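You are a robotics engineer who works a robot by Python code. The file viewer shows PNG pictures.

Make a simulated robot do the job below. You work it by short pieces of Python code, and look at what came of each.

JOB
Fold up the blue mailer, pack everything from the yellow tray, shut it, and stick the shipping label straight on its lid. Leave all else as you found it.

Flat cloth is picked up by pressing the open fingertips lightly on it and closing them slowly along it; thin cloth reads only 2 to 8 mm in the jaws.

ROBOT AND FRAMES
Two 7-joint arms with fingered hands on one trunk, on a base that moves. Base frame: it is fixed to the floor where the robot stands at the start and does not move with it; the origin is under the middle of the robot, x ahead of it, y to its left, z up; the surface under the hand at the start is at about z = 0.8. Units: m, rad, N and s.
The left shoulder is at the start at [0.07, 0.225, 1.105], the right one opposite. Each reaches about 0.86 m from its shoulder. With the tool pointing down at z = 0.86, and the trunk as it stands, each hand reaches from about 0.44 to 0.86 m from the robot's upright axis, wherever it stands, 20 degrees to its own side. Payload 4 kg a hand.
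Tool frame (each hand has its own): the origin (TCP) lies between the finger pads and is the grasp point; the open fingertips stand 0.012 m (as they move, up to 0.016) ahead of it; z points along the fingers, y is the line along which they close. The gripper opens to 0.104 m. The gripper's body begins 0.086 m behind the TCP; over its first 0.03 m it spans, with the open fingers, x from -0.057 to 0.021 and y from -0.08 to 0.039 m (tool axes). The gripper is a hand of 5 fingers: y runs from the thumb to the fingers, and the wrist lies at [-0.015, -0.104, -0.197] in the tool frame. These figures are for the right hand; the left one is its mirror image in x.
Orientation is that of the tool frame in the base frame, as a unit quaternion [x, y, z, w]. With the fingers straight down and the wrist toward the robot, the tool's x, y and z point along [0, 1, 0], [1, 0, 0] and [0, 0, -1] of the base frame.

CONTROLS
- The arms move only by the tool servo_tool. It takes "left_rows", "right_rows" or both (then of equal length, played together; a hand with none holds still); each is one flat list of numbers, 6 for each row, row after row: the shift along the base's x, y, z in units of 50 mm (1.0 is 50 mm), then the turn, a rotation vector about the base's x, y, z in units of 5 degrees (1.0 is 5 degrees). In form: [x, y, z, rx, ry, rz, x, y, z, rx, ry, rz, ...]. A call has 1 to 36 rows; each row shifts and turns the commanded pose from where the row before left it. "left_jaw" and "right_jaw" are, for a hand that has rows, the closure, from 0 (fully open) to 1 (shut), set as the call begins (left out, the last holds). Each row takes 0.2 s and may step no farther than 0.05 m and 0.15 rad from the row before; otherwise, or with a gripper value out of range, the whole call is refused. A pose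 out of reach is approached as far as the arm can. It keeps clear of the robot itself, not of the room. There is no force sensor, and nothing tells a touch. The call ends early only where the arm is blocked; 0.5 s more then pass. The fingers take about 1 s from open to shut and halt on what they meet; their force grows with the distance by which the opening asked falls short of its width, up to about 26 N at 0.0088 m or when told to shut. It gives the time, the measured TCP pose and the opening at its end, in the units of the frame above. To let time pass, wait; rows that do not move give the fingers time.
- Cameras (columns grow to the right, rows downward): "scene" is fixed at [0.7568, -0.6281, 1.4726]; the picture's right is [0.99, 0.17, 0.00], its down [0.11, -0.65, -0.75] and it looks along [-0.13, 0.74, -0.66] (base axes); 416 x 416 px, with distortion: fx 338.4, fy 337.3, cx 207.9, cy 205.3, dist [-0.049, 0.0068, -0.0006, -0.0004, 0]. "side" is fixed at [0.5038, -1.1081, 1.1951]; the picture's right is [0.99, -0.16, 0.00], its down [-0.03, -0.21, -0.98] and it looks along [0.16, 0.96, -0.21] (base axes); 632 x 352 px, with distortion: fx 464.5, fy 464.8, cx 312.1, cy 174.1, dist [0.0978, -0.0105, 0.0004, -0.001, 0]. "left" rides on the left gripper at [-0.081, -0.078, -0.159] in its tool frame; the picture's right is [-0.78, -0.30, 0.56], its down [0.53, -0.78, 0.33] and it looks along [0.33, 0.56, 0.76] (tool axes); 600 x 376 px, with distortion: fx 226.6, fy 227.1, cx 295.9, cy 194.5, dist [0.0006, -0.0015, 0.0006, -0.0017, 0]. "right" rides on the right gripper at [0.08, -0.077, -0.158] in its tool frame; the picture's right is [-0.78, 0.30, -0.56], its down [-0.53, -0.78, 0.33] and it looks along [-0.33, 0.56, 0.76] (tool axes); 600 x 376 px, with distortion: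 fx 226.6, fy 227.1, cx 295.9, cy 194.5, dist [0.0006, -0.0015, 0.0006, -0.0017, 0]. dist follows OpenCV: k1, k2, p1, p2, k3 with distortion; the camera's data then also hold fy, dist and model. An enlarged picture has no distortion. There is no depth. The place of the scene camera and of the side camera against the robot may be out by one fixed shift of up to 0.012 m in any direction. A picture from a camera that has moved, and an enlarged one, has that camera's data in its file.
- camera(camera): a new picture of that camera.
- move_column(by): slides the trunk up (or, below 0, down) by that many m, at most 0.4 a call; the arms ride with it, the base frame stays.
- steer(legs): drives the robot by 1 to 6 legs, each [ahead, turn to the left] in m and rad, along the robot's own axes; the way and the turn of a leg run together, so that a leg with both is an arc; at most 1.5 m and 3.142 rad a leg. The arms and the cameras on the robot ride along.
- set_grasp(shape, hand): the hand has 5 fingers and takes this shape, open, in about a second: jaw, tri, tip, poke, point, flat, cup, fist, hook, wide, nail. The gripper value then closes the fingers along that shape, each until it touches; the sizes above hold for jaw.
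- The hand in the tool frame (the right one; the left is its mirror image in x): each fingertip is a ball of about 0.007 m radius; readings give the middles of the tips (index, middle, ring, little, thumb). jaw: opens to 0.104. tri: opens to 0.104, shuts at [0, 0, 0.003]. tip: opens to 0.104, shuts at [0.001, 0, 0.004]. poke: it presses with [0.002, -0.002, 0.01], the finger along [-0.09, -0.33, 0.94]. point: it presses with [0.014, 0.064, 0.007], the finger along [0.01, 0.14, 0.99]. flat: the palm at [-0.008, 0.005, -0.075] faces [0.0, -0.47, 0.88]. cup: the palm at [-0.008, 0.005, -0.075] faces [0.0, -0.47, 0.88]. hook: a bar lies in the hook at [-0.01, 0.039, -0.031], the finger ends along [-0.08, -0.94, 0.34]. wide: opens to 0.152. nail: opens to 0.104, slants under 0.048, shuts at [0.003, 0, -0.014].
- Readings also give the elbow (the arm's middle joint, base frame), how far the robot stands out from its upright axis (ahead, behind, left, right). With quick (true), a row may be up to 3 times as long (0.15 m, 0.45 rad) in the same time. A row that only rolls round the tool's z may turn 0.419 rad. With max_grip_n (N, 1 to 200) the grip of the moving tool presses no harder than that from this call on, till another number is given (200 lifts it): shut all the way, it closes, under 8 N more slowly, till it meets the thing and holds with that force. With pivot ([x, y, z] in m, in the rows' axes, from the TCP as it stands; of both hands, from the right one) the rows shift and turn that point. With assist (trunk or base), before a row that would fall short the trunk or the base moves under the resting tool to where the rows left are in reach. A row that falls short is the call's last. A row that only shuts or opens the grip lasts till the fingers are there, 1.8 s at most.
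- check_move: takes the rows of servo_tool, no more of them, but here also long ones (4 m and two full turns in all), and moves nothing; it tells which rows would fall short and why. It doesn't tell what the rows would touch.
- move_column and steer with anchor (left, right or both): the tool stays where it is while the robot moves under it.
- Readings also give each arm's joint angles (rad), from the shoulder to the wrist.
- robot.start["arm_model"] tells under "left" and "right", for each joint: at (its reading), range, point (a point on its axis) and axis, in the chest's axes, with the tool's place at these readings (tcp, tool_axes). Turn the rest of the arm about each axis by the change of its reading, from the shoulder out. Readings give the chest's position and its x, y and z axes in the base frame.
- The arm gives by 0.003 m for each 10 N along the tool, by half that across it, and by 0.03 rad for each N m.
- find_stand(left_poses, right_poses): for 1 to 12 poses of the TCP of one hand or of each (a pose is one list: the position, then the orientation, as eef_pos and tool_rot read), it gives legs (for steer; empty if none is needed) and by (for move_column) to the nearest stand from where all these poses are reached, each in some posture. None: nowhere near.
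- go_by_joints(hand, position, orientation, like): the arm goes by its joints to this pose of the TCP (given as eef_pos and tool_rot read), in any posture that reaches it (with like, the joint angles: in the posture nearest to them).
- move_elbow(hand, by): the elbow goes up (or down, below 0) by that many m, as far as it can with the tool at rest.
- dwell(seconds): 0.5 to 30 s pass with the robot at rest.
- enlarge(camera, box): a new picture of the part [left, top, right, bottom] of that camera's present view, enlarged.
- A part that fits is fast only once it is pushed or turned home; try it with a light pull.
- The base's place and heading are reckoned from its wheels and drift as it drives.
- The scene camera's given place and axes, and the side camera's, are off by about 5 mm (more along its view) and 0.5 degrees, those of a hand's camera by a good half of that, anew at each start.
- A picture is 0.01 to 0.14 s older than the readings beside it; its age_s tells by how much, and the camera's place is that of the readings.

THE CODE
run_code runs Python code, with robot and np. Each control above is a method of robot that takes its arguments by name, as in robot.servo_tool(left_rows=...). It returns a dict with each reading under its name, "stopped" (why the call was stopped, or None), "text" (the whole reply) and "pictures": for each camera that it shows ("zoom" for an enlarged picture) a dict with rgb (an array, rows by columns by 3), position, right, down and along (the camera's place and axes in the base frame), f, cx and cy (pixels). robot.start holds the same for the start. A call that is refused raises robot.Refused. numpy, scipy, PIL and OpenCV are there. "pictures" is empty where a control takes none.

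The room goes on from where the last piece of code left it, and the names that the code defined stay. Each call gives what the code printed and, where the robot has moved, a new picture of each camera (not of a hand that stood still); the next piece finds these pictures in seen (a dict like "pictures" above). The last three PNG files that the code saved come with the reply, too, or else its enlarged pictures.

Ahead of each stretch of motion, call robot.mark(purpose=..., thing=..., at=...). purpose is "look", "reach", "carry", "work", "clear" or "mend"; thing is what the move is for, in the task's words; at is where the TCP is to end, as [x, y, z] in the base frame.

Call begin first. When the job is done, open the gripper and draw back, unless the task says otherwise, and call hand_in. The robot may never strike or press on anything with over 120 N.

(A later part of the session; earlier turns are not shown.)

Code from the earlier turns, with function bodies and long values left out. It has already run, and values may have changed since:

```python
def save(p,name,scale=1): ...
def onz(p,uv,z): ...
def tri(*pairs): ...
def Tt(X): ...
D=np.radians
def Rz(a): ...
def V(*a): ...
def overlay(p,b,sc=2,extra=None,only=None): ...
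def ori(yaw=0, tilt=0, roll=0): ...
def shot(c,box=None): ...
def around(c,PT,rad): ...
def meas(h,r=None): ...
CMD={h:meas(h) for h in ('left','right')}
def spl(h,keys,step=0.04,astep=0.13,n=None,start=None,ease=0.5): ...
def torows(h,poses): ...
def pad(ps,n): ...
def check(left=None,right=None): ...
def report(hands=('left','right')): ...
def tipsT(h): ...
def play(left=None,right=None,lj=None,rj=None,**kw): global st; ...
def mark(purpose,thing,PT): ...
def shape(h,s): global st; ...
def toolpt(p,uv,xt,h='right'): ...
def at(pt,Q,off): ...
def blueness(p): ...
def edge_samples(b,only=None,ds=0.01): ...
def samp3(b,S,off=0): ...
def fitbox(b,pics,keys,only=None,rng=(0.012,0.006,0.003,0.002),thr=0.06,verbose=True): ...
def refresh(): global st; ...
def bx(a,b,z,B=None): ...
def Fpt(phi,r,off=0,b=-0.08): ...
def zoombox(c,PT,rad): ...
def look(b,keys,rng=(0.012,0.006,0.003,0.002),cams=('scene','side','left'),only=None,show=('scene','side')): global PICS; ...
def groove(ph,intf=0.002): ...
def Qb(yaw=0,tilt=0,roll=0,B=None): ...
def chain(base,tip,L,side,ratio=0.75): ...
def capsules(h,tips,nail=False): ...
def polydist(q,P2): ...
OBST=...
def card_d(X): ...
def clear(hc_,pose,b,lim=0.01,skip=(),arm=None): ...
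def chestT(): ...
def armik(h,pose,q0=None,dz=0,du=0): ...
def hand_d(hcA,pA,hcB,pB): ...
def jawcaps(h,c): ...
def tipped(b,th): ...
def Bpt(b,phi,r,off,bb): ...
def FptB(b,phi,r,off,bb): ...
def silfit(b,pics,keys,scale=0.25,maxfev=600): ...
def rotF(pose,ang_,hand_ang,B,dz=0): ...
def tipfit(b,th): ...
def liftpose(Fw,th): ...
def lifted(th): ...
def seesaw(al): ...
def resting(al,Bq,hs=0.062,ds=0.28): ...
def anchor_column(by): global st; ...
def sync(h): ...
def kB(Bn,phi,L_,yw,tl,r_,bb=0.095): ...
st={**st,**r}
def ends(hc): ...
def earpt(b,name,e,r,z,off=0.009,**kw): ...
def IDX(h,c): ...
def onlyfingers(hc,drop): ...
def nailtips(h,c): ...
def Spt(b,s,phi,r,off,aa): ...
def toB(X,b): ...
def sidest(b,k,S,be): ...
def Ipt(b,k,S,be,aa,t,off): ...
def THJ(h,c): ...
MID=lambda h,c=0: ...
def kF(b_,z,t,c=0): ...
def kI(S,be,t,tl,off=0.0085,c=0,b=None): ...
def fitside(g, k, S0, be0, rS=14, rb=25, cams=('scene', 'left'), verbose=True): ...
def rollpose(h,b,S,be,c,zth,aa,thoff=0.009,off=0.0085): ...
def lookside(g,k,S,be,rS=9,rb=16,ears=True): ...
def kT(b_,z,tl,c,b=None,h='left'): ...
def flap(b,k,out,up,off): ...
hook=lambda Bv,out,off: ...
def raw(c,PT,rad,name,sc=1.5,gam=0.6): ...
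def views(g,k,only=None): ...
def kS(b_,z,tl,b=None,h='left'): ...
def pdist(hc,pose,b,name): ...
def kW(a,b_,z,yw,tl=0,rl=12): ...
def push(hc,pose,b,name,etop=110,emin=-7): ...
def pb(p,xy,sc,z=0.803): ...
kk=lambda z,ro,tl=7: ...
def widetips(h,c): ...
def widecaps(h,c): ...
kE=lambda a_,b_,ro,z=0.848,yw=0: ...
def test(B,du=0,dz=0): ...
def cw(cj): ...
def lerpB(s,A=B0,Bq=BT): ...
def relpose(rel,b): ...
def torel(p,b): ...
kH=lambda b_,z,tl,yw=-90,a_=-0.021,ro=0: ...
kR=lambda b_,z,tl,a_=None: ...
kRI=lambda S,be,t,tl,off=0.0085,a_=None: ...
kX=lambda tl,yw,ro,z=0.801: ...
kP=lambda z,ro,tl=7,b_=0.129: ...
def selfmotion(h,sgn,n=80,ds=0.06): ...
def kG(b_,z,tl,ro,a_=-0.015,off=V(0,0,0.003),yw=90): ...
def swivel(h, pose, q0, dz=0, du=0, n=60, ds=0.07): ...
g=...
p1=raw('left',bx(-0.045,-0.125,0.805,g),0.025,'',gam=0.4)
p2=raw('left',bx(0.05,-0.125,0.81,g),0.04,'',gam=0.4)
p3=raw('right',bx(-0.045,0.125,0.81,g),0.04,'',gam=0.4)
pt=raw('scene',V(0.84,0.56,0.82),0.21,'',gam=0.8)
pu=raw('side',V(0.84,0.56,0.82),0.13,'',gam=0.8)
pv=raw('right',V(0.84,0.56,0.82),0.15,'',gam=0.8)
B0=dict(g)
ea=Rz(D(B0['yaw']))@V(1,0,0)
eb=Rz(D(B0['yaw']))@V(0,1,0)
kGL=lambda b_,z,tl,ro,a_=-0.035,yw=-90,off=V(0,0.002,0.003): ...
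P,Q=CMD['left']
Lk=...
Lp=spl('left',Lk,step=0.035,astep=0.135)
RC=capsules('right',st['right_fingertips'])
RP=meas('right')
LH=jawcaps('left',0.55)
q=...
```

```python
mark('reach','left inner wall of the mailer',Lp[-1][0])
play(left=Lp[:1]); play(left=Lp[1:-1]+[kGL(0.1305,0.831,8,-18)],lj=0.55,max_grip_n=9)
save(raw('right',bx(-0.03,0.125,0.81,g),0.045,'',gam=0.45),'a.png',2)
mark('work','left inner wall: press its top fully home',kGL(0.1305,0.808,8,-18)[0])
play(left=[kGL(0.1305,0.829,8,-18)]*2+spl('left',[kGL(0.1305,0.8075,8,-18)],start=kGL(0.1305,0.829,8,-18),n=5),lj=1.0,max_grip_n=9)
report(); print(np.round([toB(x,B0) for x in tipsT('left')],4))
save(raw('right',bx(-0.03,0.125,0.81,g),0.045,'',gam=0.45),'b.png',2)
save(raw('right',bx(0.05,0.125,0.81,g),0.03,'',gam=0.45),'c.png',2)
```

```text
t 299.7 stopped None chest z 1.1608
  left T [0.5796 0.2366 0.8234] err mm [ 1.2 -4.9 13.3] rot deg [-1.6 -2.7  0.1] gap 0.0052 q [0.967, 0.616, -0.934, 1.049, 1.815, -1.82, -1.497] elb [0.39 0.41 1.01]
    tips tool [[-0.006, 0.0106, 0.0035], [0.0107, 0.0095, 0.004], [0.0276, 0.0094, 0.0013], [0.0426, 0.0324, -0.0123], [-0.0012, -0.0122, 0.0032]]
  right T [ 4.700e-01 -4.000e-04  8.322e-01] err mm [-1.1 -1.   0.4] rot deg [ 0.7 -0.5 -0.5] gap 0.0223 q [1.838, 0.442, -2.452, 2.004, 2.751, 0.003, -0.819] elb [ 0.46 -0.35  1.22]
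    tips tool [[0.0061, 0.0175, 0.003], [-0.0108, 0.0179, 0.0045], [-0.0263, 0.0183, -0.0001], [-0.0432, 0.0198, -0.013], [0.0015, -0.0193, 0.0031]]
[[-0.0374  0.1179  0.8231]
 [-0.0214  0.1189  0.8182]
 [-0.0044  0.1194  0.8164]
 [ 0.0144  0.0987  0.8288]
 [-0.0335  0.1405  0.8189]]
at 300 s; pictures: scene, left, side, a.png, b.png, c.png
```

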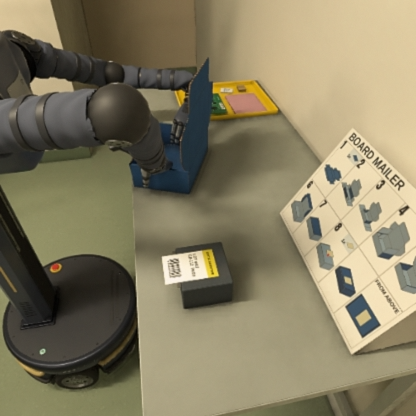

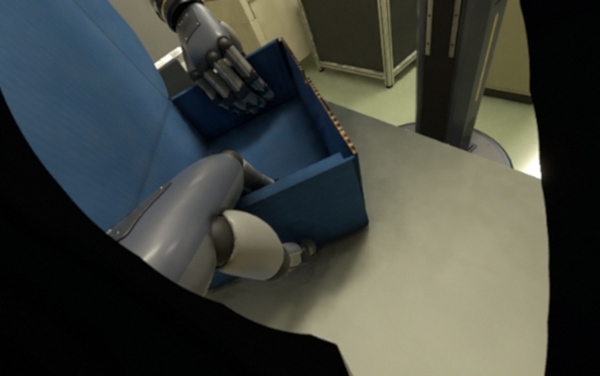

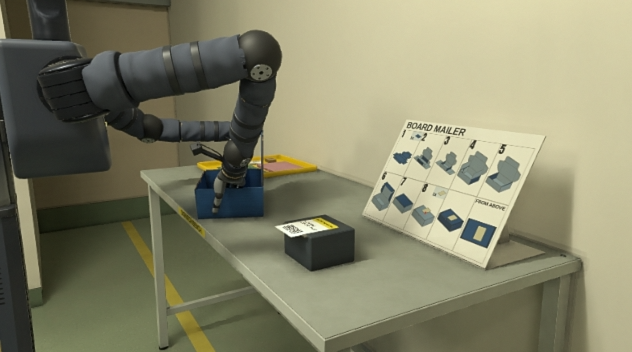

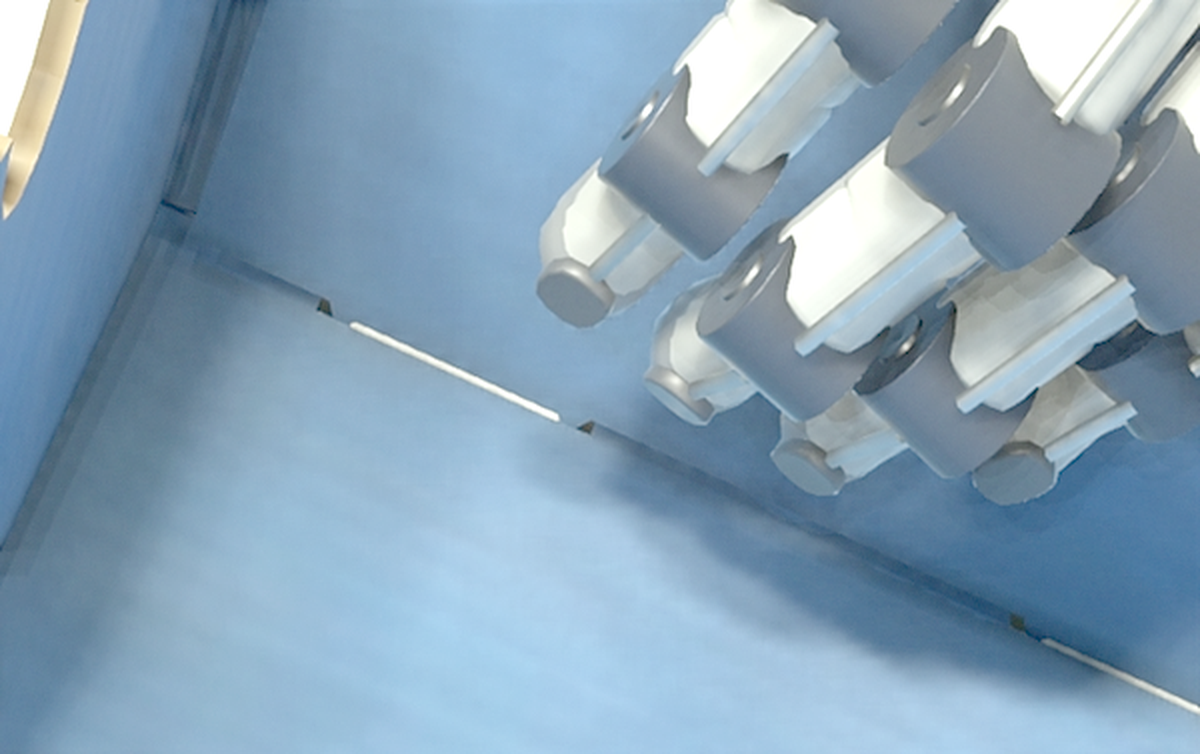

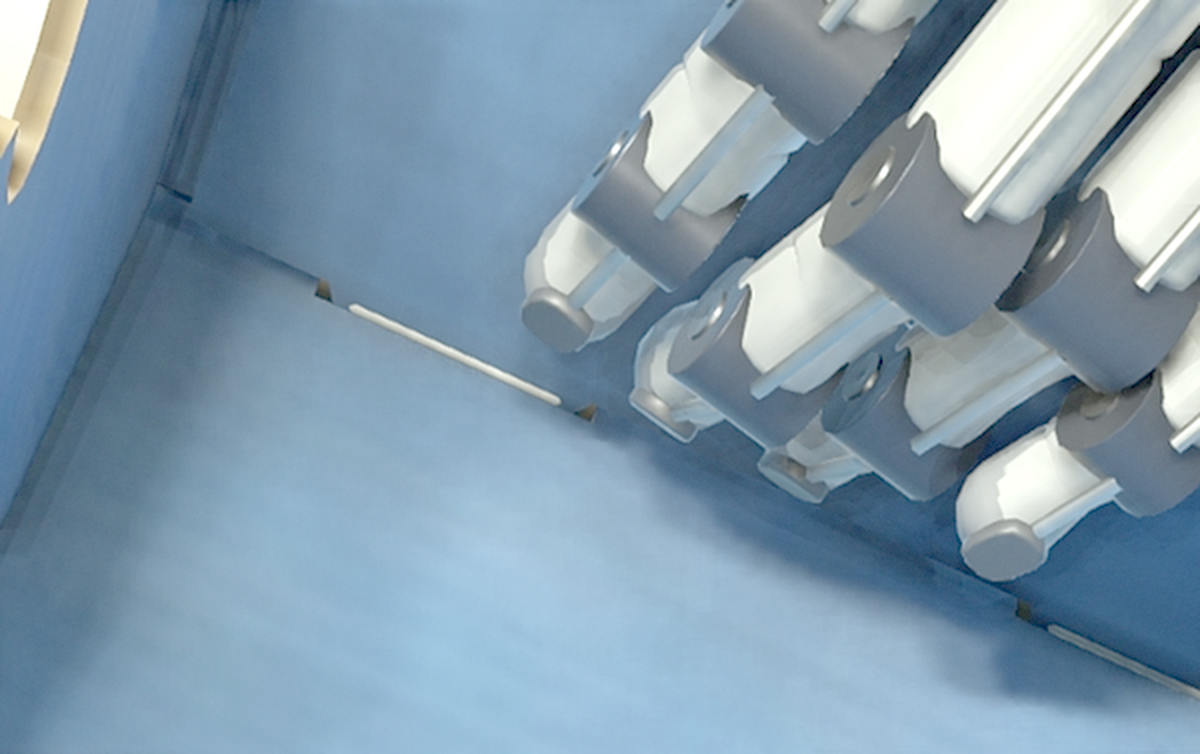

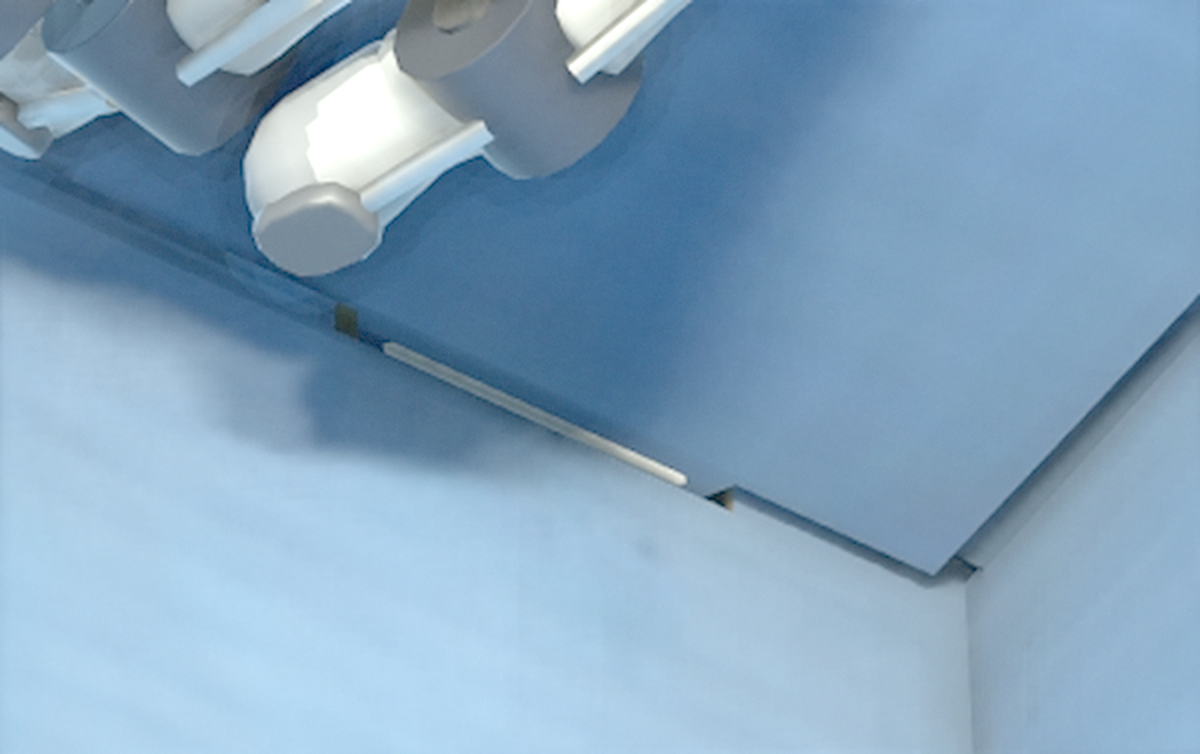

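```python
P,Q=CMD['left']
play(left=spl('left',[(P-V(0,0,0.007),Q)],n=3)); report(('left',)); print(np.round([toB(x,B0) for x in tipsT('left')],4))
save(raw('right',bx(-0.03,0.125,0.81,g),0.045,'',gam=0.45),'b.png',2)
save(raw('right',bx(0.05,0.125,0.81,g),0.03,'',gam=0.45),'c.png',2)
save(raw('left',bx(-0.06,0.13,0.885,g),0.03,'',gam=0.5),'a.png',2)
```

```text
t 300.6 stopped None chest z 1.1604
  left T [0.5814 0.2369 0.822 ] err mm [ 3.1 -4.6 18.9] rot deg [-2.  -3.3 -0.2] gap 0.0079 q [0.963, 0.614, -0.932, 1.044, 1.812, -1.815, -1.517] elb [0.39 0.4  1.01]
    tips tool [[-0.0058, 0.0088, 0.0047], [0.0108, 0.0102, 0.0023], [0.0269, 0.0102, 0.001], [0.0426, 0.0324, -0.0123], [-0.0008, -0.0099, 0.002]]
[[-0.036   0.1205  0.8202]
 [-0.0193  0.1194  0.8186]
 [-0.0034  0.1195  0.8159]
 [ 0.0157  0.0994  0.828 ]
 [-0.0311  0.1394  0.8189]]
at 301 s; pictures: scene, side, b.png, c.png, a.png
```

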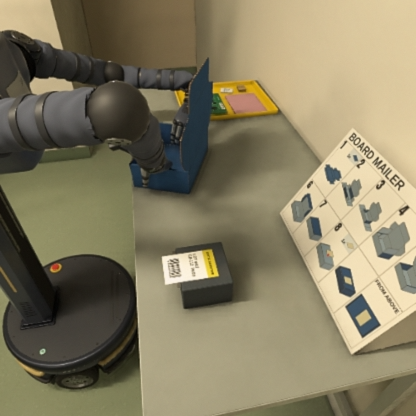

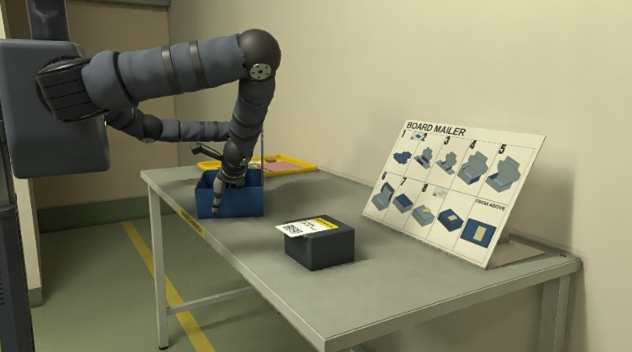

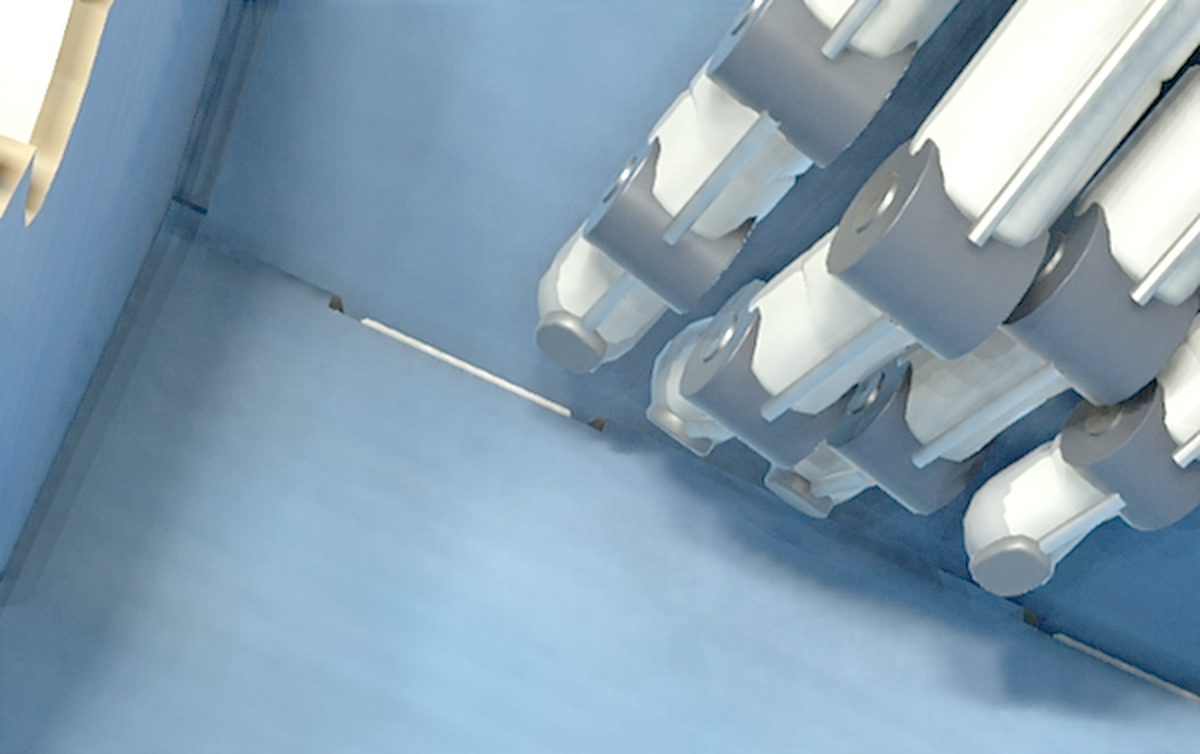

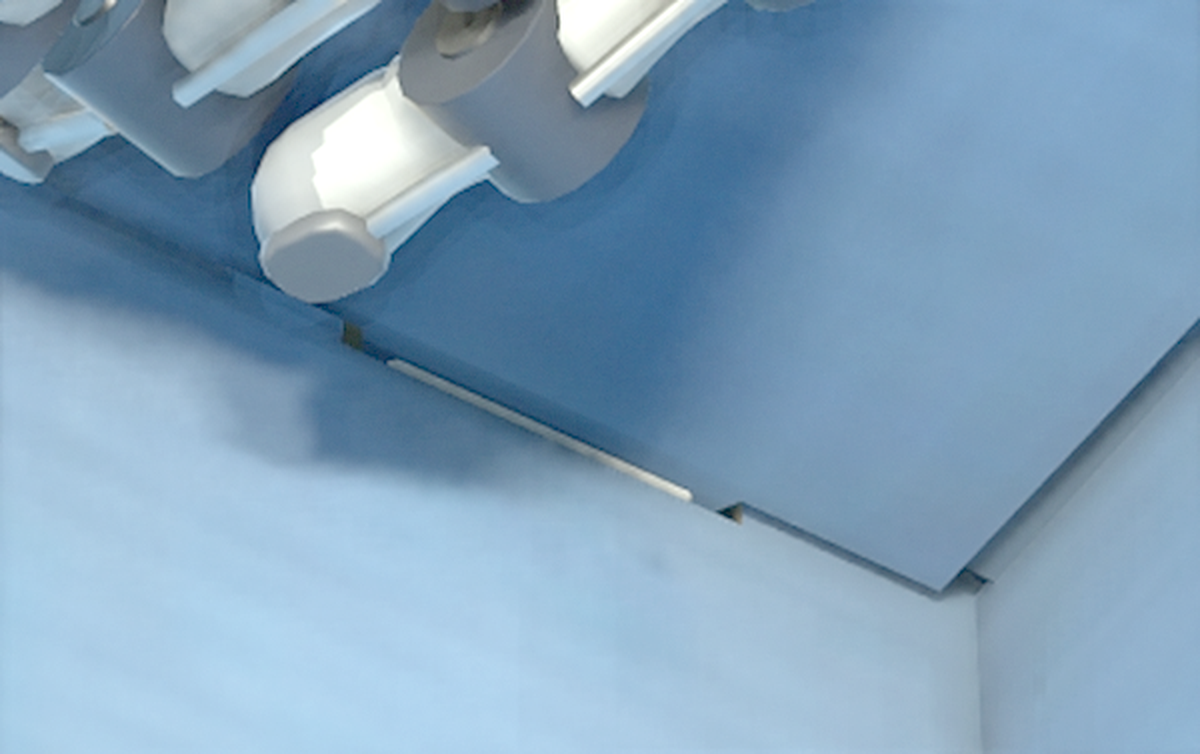

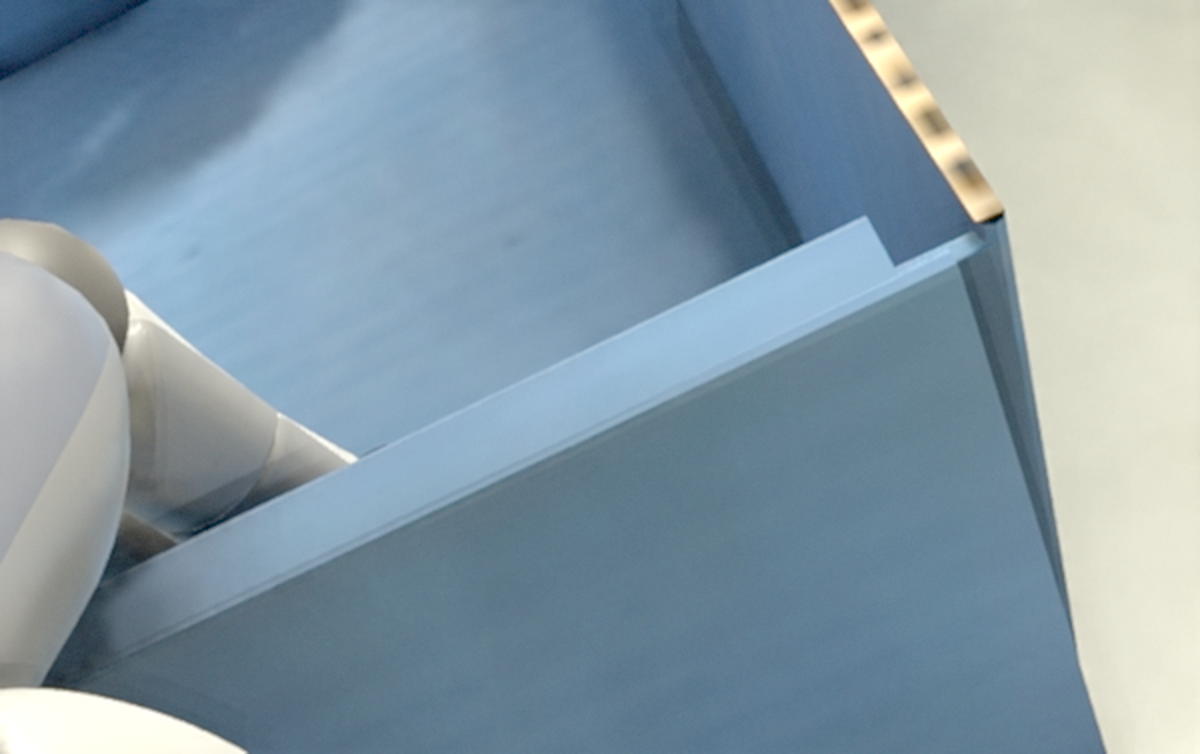

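```python
def T3(*prs):
    X,r=tri(*[(p,(np.array(xy,float)+0.5)/sc-0.5) for p,xy,sc in prs]); return np.round(Tt(X),4),np.round(np.array(r)*1000,1)
S_=lambda xy:(pt,xy,2.6); U_=lambda xy:(pu,xy,2.2); V_=lambda xy:(pv,xy,2.2)
print('foam FL',T3(S_((549,522)),U_((683,390)),V_((637,375))))
print('foam FL low',T3(S_((546,541)),U_((681,420)),V_((624,398))))
print('foam BL',T3(S_((872,492)),U_((1030,351)),V_((905,457))))
print('pcb BR',T3(S_((582,713)),V_((754,599))))
print('screw top',T3(S_((682,402)),U_((783,312)),V_((715,306))),T3(S_((790,451)),U_((927,333)),V_((823,388))),T3(S_((704,454)),U_((835,338)),V_((757,365))),T3(S_((765,400)),U_((867,307))))
print('screw low',T3(S_((787,477)),U_((927,364)),V_((803,418))))
print('dry',T3(S_((503,438)),V_((566,274))),T3(S_((637,486)),V_((690,365))))
def oz(p,xy,sc,z): return np.round(Tt(onz(p,(np.array(xy,float)+0.5)/sc-0.5,z)),4)
for z in (0.815,):
    print('foam edges',oz(pt,(549,522),2.6,z),oz(pt,(674,725),2.6,z),oz(pt,(872,492),2.6,z),oz(pt,(1024,690),2.6,z))
```

```text
foam FL (array([0.8521, 0.6012, 0.813 ]), array([0.3, 1. , 1.3]))
foam FL low (array([0.8516, 0.6015, 0.8039]), array([1.2, 0.6, 1.1]))
foam BL (array([0.9896, 0.6055, 0.8135]), array([1.2, 1.7, 0.6]))
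pcb BR (array([0.8267, 0.4361, 0.8119]), array([0.4, 0.4]))
screw top (array([0.9338, 0.6989, 0.8173]), array([0.7, 1.1, 1.7])) (array([0.9671, 0.6469, 0.8153]), array([0. , 0.5, 0.5])) (array([0.9292, 0.6442, 0.8172]), array([1. , 0.8, 1.6])) (array([0.9703, 0.7017, 0.8158]), array([1.2, 1.2]))
screw low (array([0.9667, 0.6466, 0.8038]), array([0.3, 0.7, 1. ]))
dry (array([0.8518, 0.6847, 0.8133]), array([1., 1.])) (array([0.8993, 0.6413, 0.8084]), array([0.6, 0.6]))
foam edges [0.8512 0.5976 0.815 ] [0.8567 0.4151 0.815 ] [0.9895 0.6015 0.815 ] [0.9944 0.4183 0.815 ]
at 301 s; pictures: none, as the robot has not moved
```

```python
kRp=kG(0.1315,0.8235,4,-18,-0.035,off=V(0,0.001,0.003))
mark('clear','left wall of the mailer',kGL(0.1305,0.83,6,-17)[0])
play(left=spl('left',[kGL(0.1305,0.831,6,-17)],n=3),right=spl('right',[kRp],n=3),rj=1.0,max_grip_n=16)
shape('left','wide'); report()
save(raw('right',bx(-0.03,0.125,0.81,g),0.045,'',gam=0.45),'a.png',2)
g=look(g,['u','v','yaw','F','B','L'],cams=('scene','side','right'),show=(),rng=(0.006,0.003,0.002),only=('F','B','L','T','dR','dL','SL','SR'))
B1=dict(g); BT=dict(g,u=0.715,v=0.15,yaw=0)
n=16; t=np.arange(1,n+1)/n; s_=np.clip((t-0.12)/0.8,0,1); s_=0.35*s_+0.65*(3*s_**2-2*s_**3)
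rrel=torel(CMD['right'],B1); RB=[relpose(rrel,lerpB(s,B1,BT)) for s in s_]
P,Q=CMD['left']
Lk=[(P+V(-0.008,0.004,0.05),Qb(-86,4,-10,B1)),(V(0.575,0.30,0.925),ori(-85,3,0)),(V(0.62,0.43,0.94),ori(-40,3,0)),(V(0.72,0.487,0.925),ori(1,2,0))]
LB=spl('left',Lk,n=n,step=0.03); print(len(LB)); LW=widecaps('left',0); RCc=capsules('right',st['right_fingertips']); q=None
m=len(LB); RB=pad(RB,m); s2=list(s_)+[1]*(m-n)
for s,pl_,pr_ in zip(s2,LB,RB):
    b=lerpB(s,B1,BT); q,e,arm=armik('left',pl_,q); print(round(s,2),np.round(pl_[0],3),clear(LW,pl_,b,0.02,skip=('table','floor'),arm=arm),np.round(q[[3,4,5]],2))
check(left=LB,right=RB)
```

```text
t 302.5 stopped None chest z 1.1585
  left T [0.5772 0.2402 0.8343] err mm [-1.1 -1.2  0.6] rot deg [ 0.2 -0.1  0.2] gap 0.1464 q [1.002, 0.641, -0.976, 1.105, 1.827, -1.831, -1.429] elb [0.39 0.41 1.02]
    tips tool [[-0.0061, 0.0778, -0.0109], [0.011, 0.0783, -0.0089], [0.0276, 0.0772, -0.013], [0.0455, 0.0706, -0.0299], [-0.0003, -0.0809, -0.012]]
  right T [ 0.4757 -0.002   0.8267] err mm [2.3 0.5 0.4] rot deg [ 0.3 -0.2 -0. ] gap 0.0032 q [1.831, 0.445, -2.449, 1.986, 2.74, -0.021, -0.82] elb [ 0.45 -0.35  1.22]
    tips tool [[0.0056, 0.0077, 0.0036], [-0.0111, 0.0076, 0.003], [-0.0277, 0.0077, 0.0001], [-0.0434, 0.0093, -0.0122], [0.0, -0.0101, 0.003]]
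{'u': 0.5579, 'v': 0.1062, 'yaw': -24.2, 'F': 87.1, 'B': 89.4, 'L': -1.8} n 378 med |r| mm 0.66
17
0.0 [0.573 0.242 0.861] [] [ 1.24  2.04 -1.67]
0.0 [0.57  0.245 0.883] [] [ 1.36  2.05 -1.61]
0.04 [0.571 0.253 0.898] [] [ 1.45  2.04 -1.55]
0.1 [0.572 0.268 0.911] [] [ 1.52  2.01 -1.48]
0.18 [0.574 0.287 0.921] [] [ 1.59  1.98 -1.42]
0.27 [0.576 0.306 0.926] [] [ 1.63  1.95 -1.35]
0.36 [0.58  0.33  0.931] [] [ 1.64  1.92 -1.31]
0.47 [0.587 0.356 0.934] [] [ 1.63  1.89 -1.27]
0.57 [0.597 0.383 0.937] [] [ 1.6   1.85 -1.23]
0.67 [0.607 0.408 0.939] [] [ 1.57  1.8  -1.19]
0.77 [0.618 0.428 0.94 ] [] [ 1.55  1.73 -1.15]
0.85 [0.631 0.442 0.94 ] [] [ 1.54  1.64 -1.12]
0.92 [0.647 0.455 0.938] [] [ 1.51  1.54 -1.09]
0.97 [0.665 0.466 0.936] [] [ 1.47  1.44 -1.08]
1.0 [0.683 0.475 0.932] [] [ 1.42  1.34 -1.06]
1.0 [0.702 0.482 0.929] [] [ 1.36  1.25 -1.06]
1 [0.72  0.487 0.925] [] [ 1.3   1.16 -1.05]
check(17 rows): every row is in reach
at 302 s; pictures: scene, right, left, side, a.png
```

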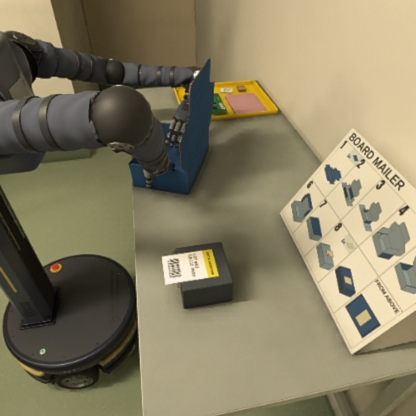

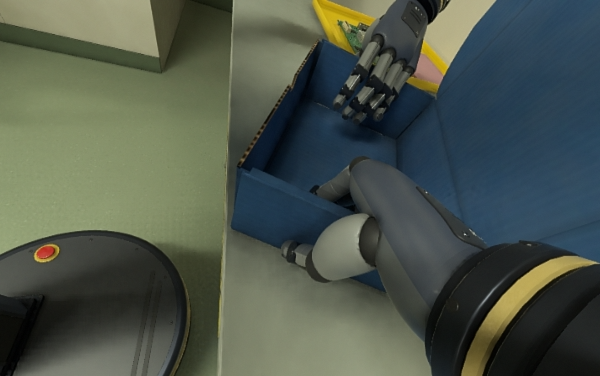

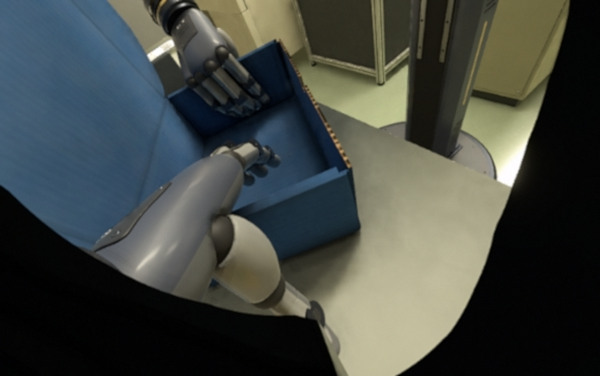

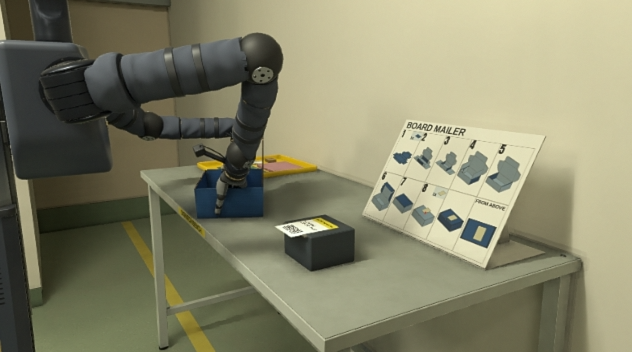

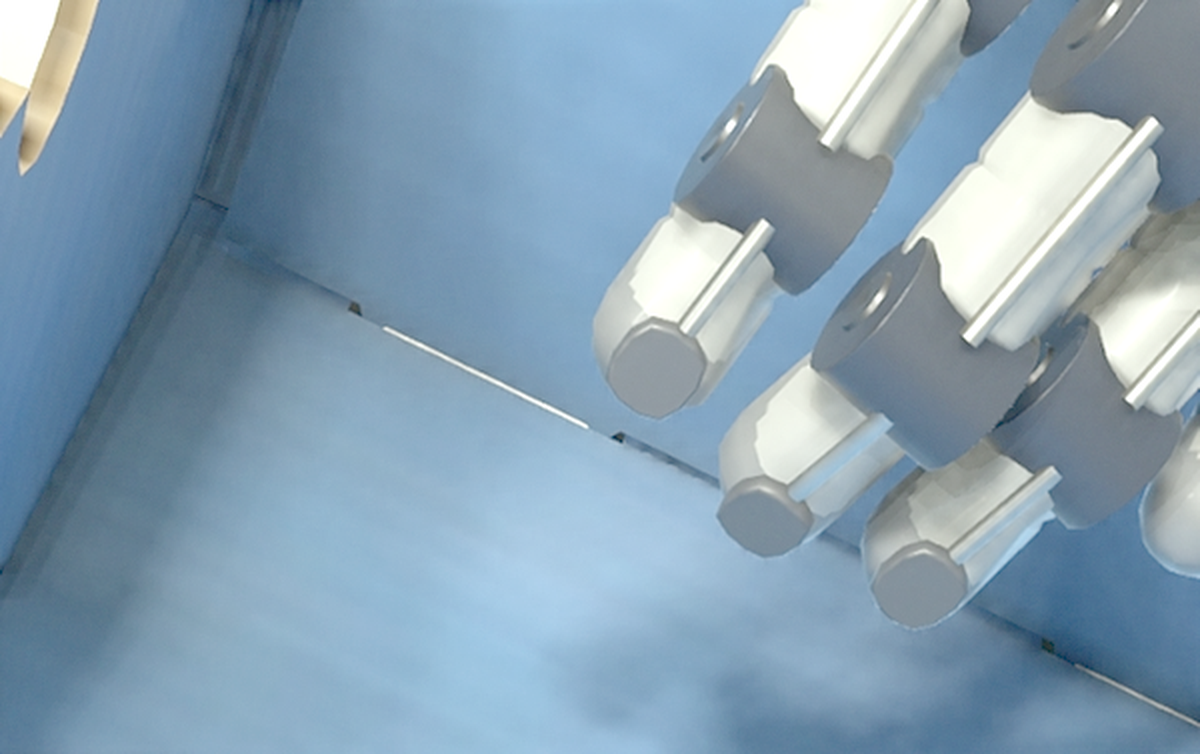

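```python
print(len(LB),len(RB))
for i in range(0,len(LB)):
    print(i,np.round(LB[i][0],3),np.round(RB[min(i,len(RB)-1)][0],3))
check(left=LB,right=RB)
save(overlay(shot('scene'),g,2.2),'a.png'); save(overlay(shot('side'),g,1.6),'b.png'); save(shot('left'),'c.png',1.5)
print(OBST)
```

```text
17 17
0 [0.573 0.242 0.861] [ 0.473 -0.003  0.826]
1 [0.57  0.245 0.883] [ 0.474 -0.002  0.826]
2 [0.571 0.253 0.898] [ 0.482 -0.002  0.826]
3 [0.572 0.268 0.911] [ 0.494 -0.002  0.826]
4 [0.574 0.287 0.921] [ 0.51  -0.001  0.826]
5 [0.576 0.306 0.926] [0.528 0.    0.826]
6 [0.58  0.33  0.931] [0.548 0.002 0.826]
7 [0.587 0.356 0.934] [0.57  0.003 0.826]
8 [0.597 0.383 0.937] [0.591 0.005 0.826]
9 [0.607 0.408 0.939] [0.613 0.008 0.826]
10 [0.618 0.428 0.94 ] [0.633 0.01  0.826]
11 [0.631 0.442 0.94 ] [0.651 0.012 0.826]
12 [0.647 0.455 0.938] [0.666 0.014 0.826]
13 [0.665 0.466 0.936] [0.677 0.015 0.826]
14 [0.683 0.475 0.932] [0.683 0.016 0.826]
15 [0.702 0.482 0.929] [0.683 0.016 0.826]
16 [0.72  0.487 0.925] [0.683 0.016 0.826]
check(17 rows): every row is in reach
{'disp': (array([ 0.514, -0.445,  0.8  ]), array([ 0.628, -0.322,  0.876])), 'label': (array([ 0.484, -0.422,  0.872]), array([ 0.6  , -0.346,  0.877])), 'tray': (array([0.635, 0.395, 0.8  ]), array([1.05 , 0.745, 0.838])), 'table': (array([ 0.416, -0.8  ,  0.76 ]), array([1.07, 0.77, 0.8 ])), 'wall': (array([ 1.063, -2.   ,  0.   ]), array([1.5, 2. , 2. ]))}
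at 302 s; pictures: scene, side, a.png, b.png, c.png
```

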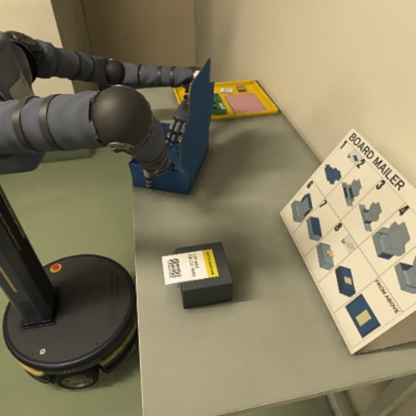

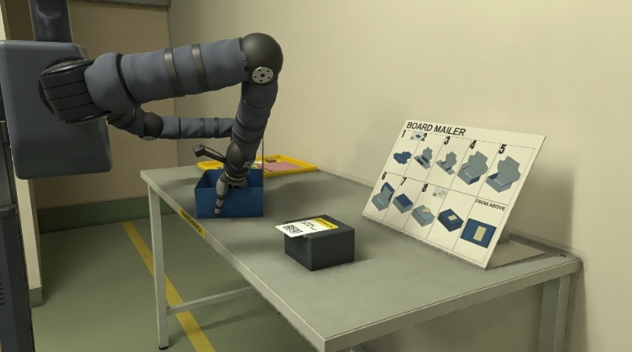

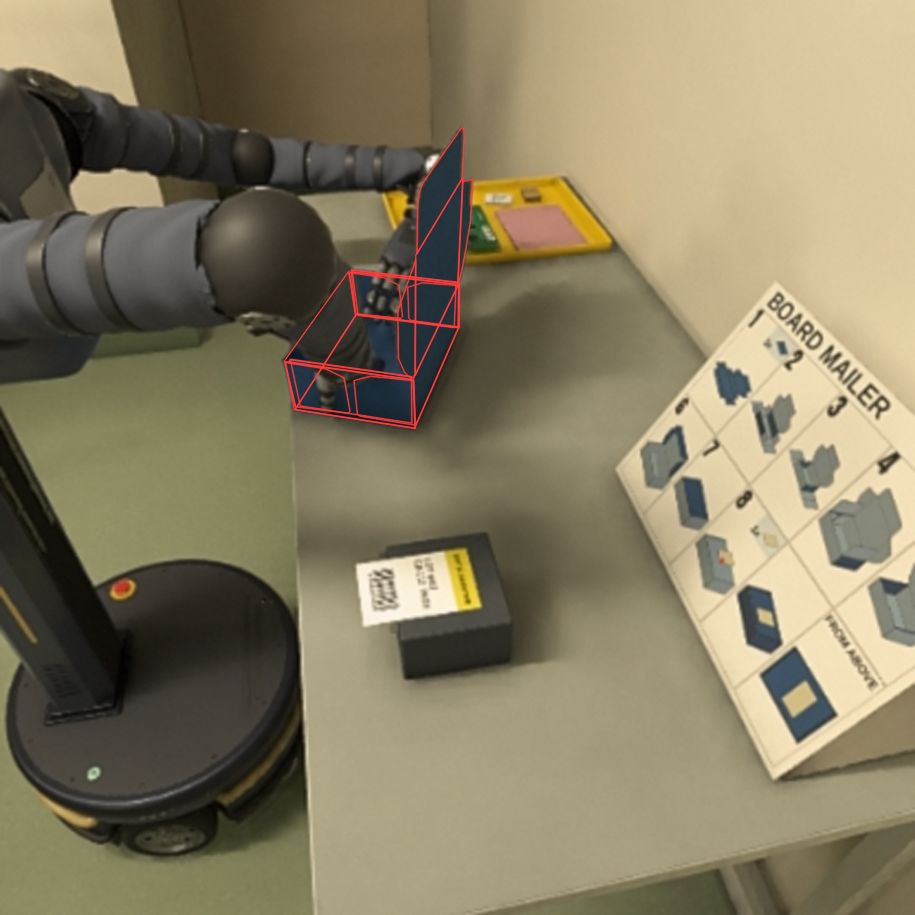

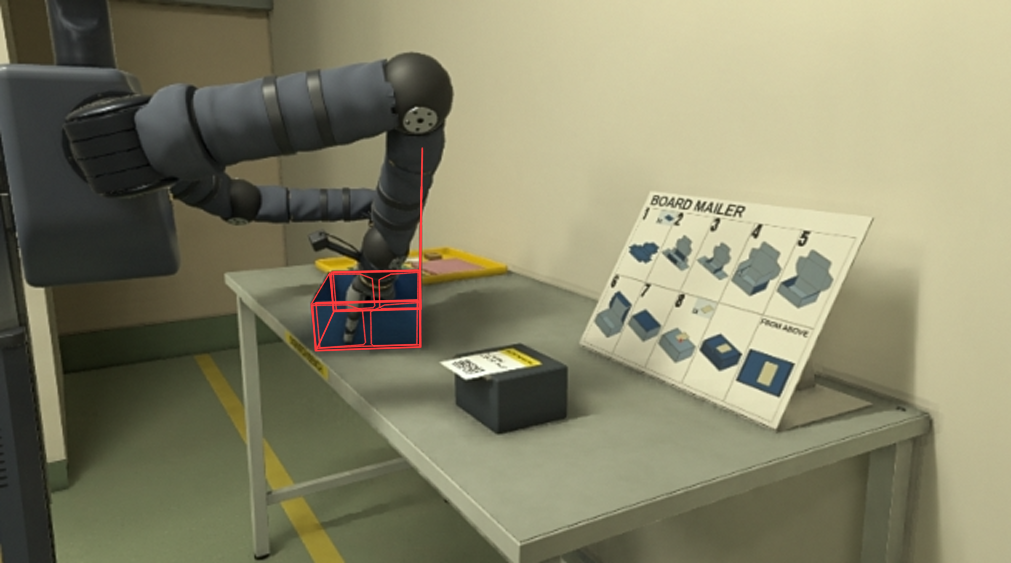

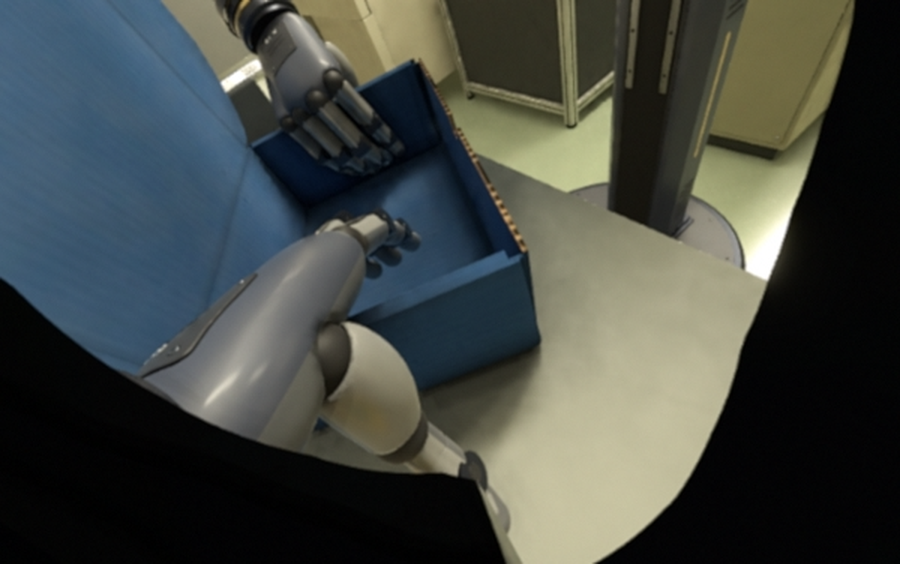

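```python
mark('carry','blue mailer, square beside the tray',RB[-1][0])
play(left=LB,right=RB); report()
g=dict(BT)
g=look(g,['u','v','yaw','F','B','L'],cams=('scene','side'),rng=(0.02,0.012,0.006,0.003,0.002))
print({k:round(v,4) for k,v in g.items()})
```

```text
t 307.1 stopped None chest z 1.1604
  left T [0.7205 0.487  0.9264] err mm [ 0.5 -0.   1.4] rot deg [ 0.1 -0.   0.3] gap 0.1513 q [0.976, 1.073, -0.782, 1.306, 1.157, -1.058, 0.131] elb [0.3  0.51 1.08]
    tips tool [[-0.0059, 0.0827, -0.0142], [0.0107, 0.0832, -0.013], [0.0276, 0.0826, -0.0167], [0.045, 0.0743, -0.0342], [-0.0008, -0.0839, -0.0149]]
  right T [0.6827 0.0166 0.827 ] err mm [0.2 0.4 0.7] rot deg [ 0.6  0.  -0.6] gap 0.0023 q [1.351, 0.023, -1.751, 0.447, 2.452, -1.309, -1.25] elb [ 0.48 -0.21  1.09]
    tips tool [[0.0066, 0.0083, 0.006], [-0.011, 0.0077, 0.0045], [-0.0277, 0.0077, 0.0001], [-0.0431, 0.0081, -0.0121], [0.0, -0.0101, 0.003]]
{'u': 0.7224, 'v': 0.1456, 'yaw': -2.5, 'F': 87.6, 'B': 88.2, 'L': 0.6} n 476 med |r| mm 0.89
{'u': 0.7224, 'v': 0.1456, 'yaw': -2.545, 'F': 87.6093, 'B': 88.2097, 'L': 0.5578, 'T': -0.3008, 'eFR': 89, 'eFL': 92, 'eBR': 90, 'eBL': 90, 'SR': 90, 'SL': 90, 'bR': 90.0, 'bL': 88, 'IR': 90.0, 'IL': 92, 'dR': 0, 'dL': 0, 'z': 0.8015, 'pitch': 0, 'roll': 0}
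at 307 s; pictures: scene, right, left, side, a.png, b.png
```

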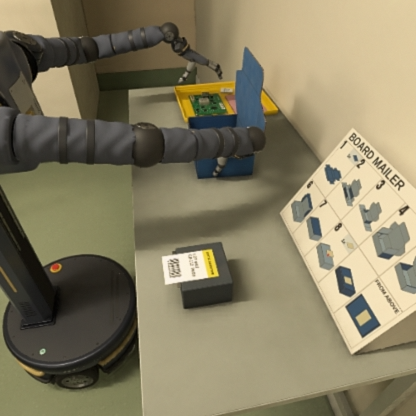

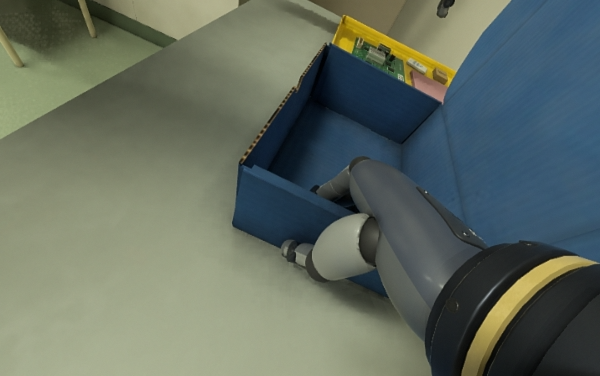

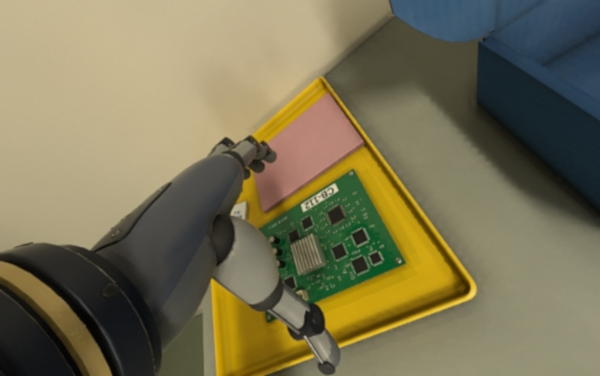

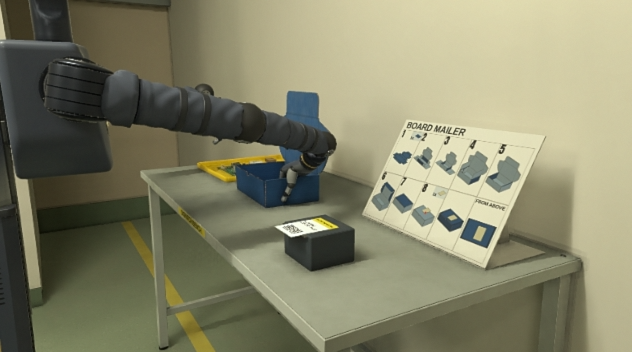

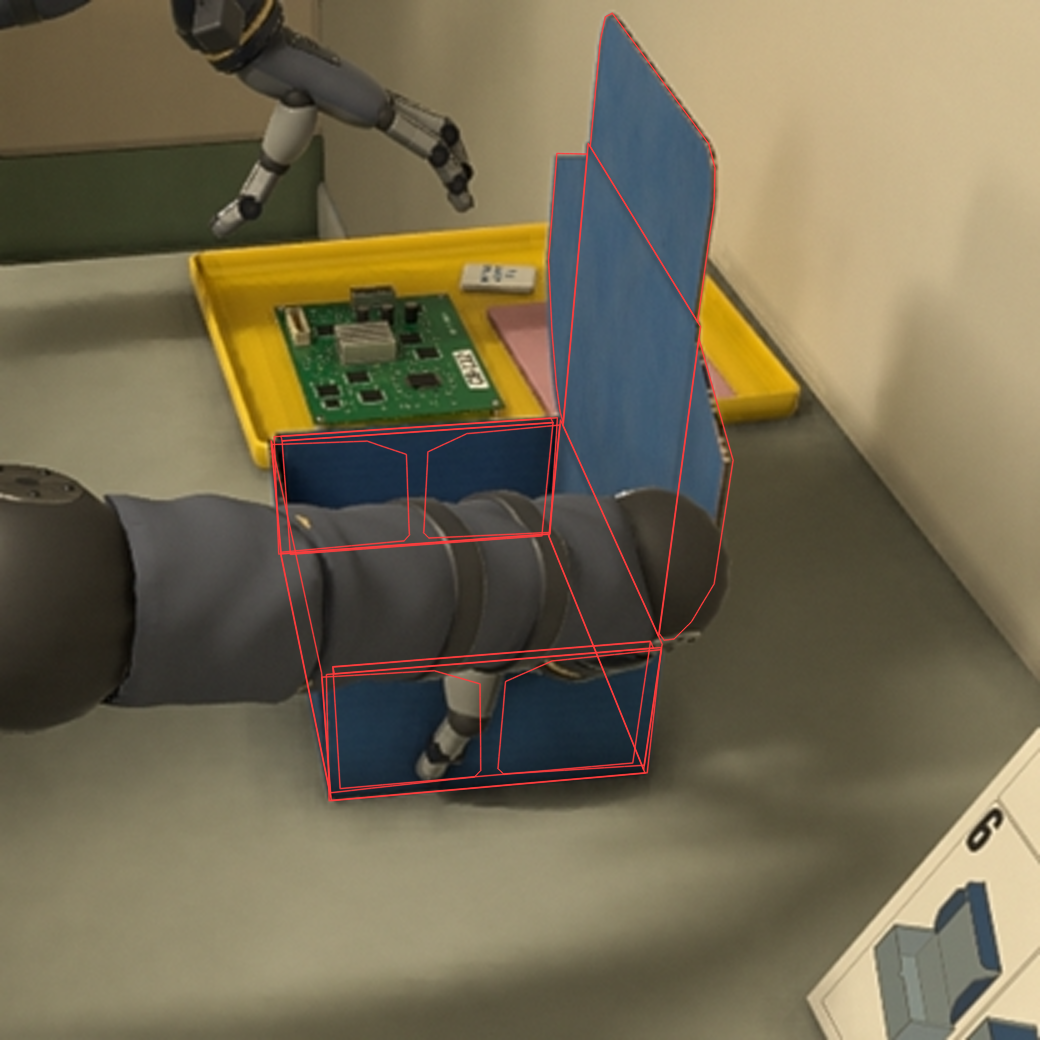

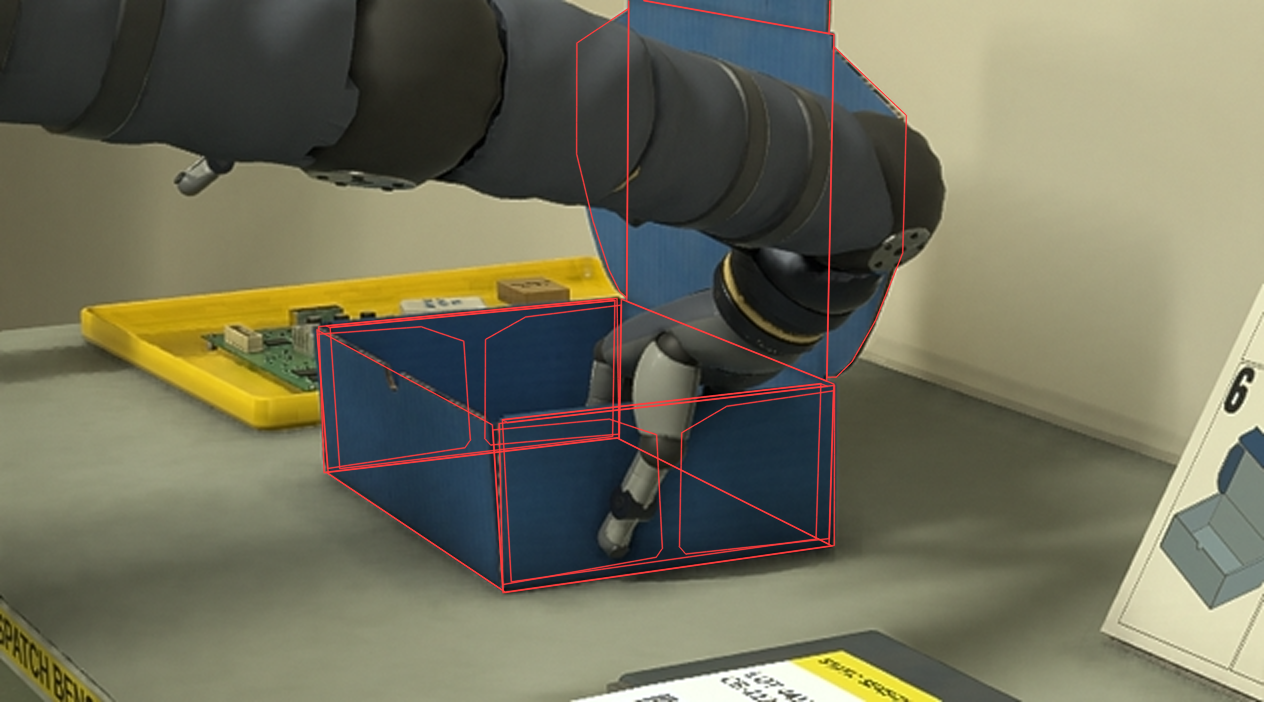

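```python
pl1=shot('left',[220,60,440,300]); save(pl1,'a.png',1.5); print(pl1['rgb'].shape)
pl0=shot('left'); 
ps1=around('scene',V(0.8,0.56,0.81),0.2); save(ps1,'b.png',2.5)
```

```text
(377, 600, 3)
at 307 s; pictures: a.png, b.png
```

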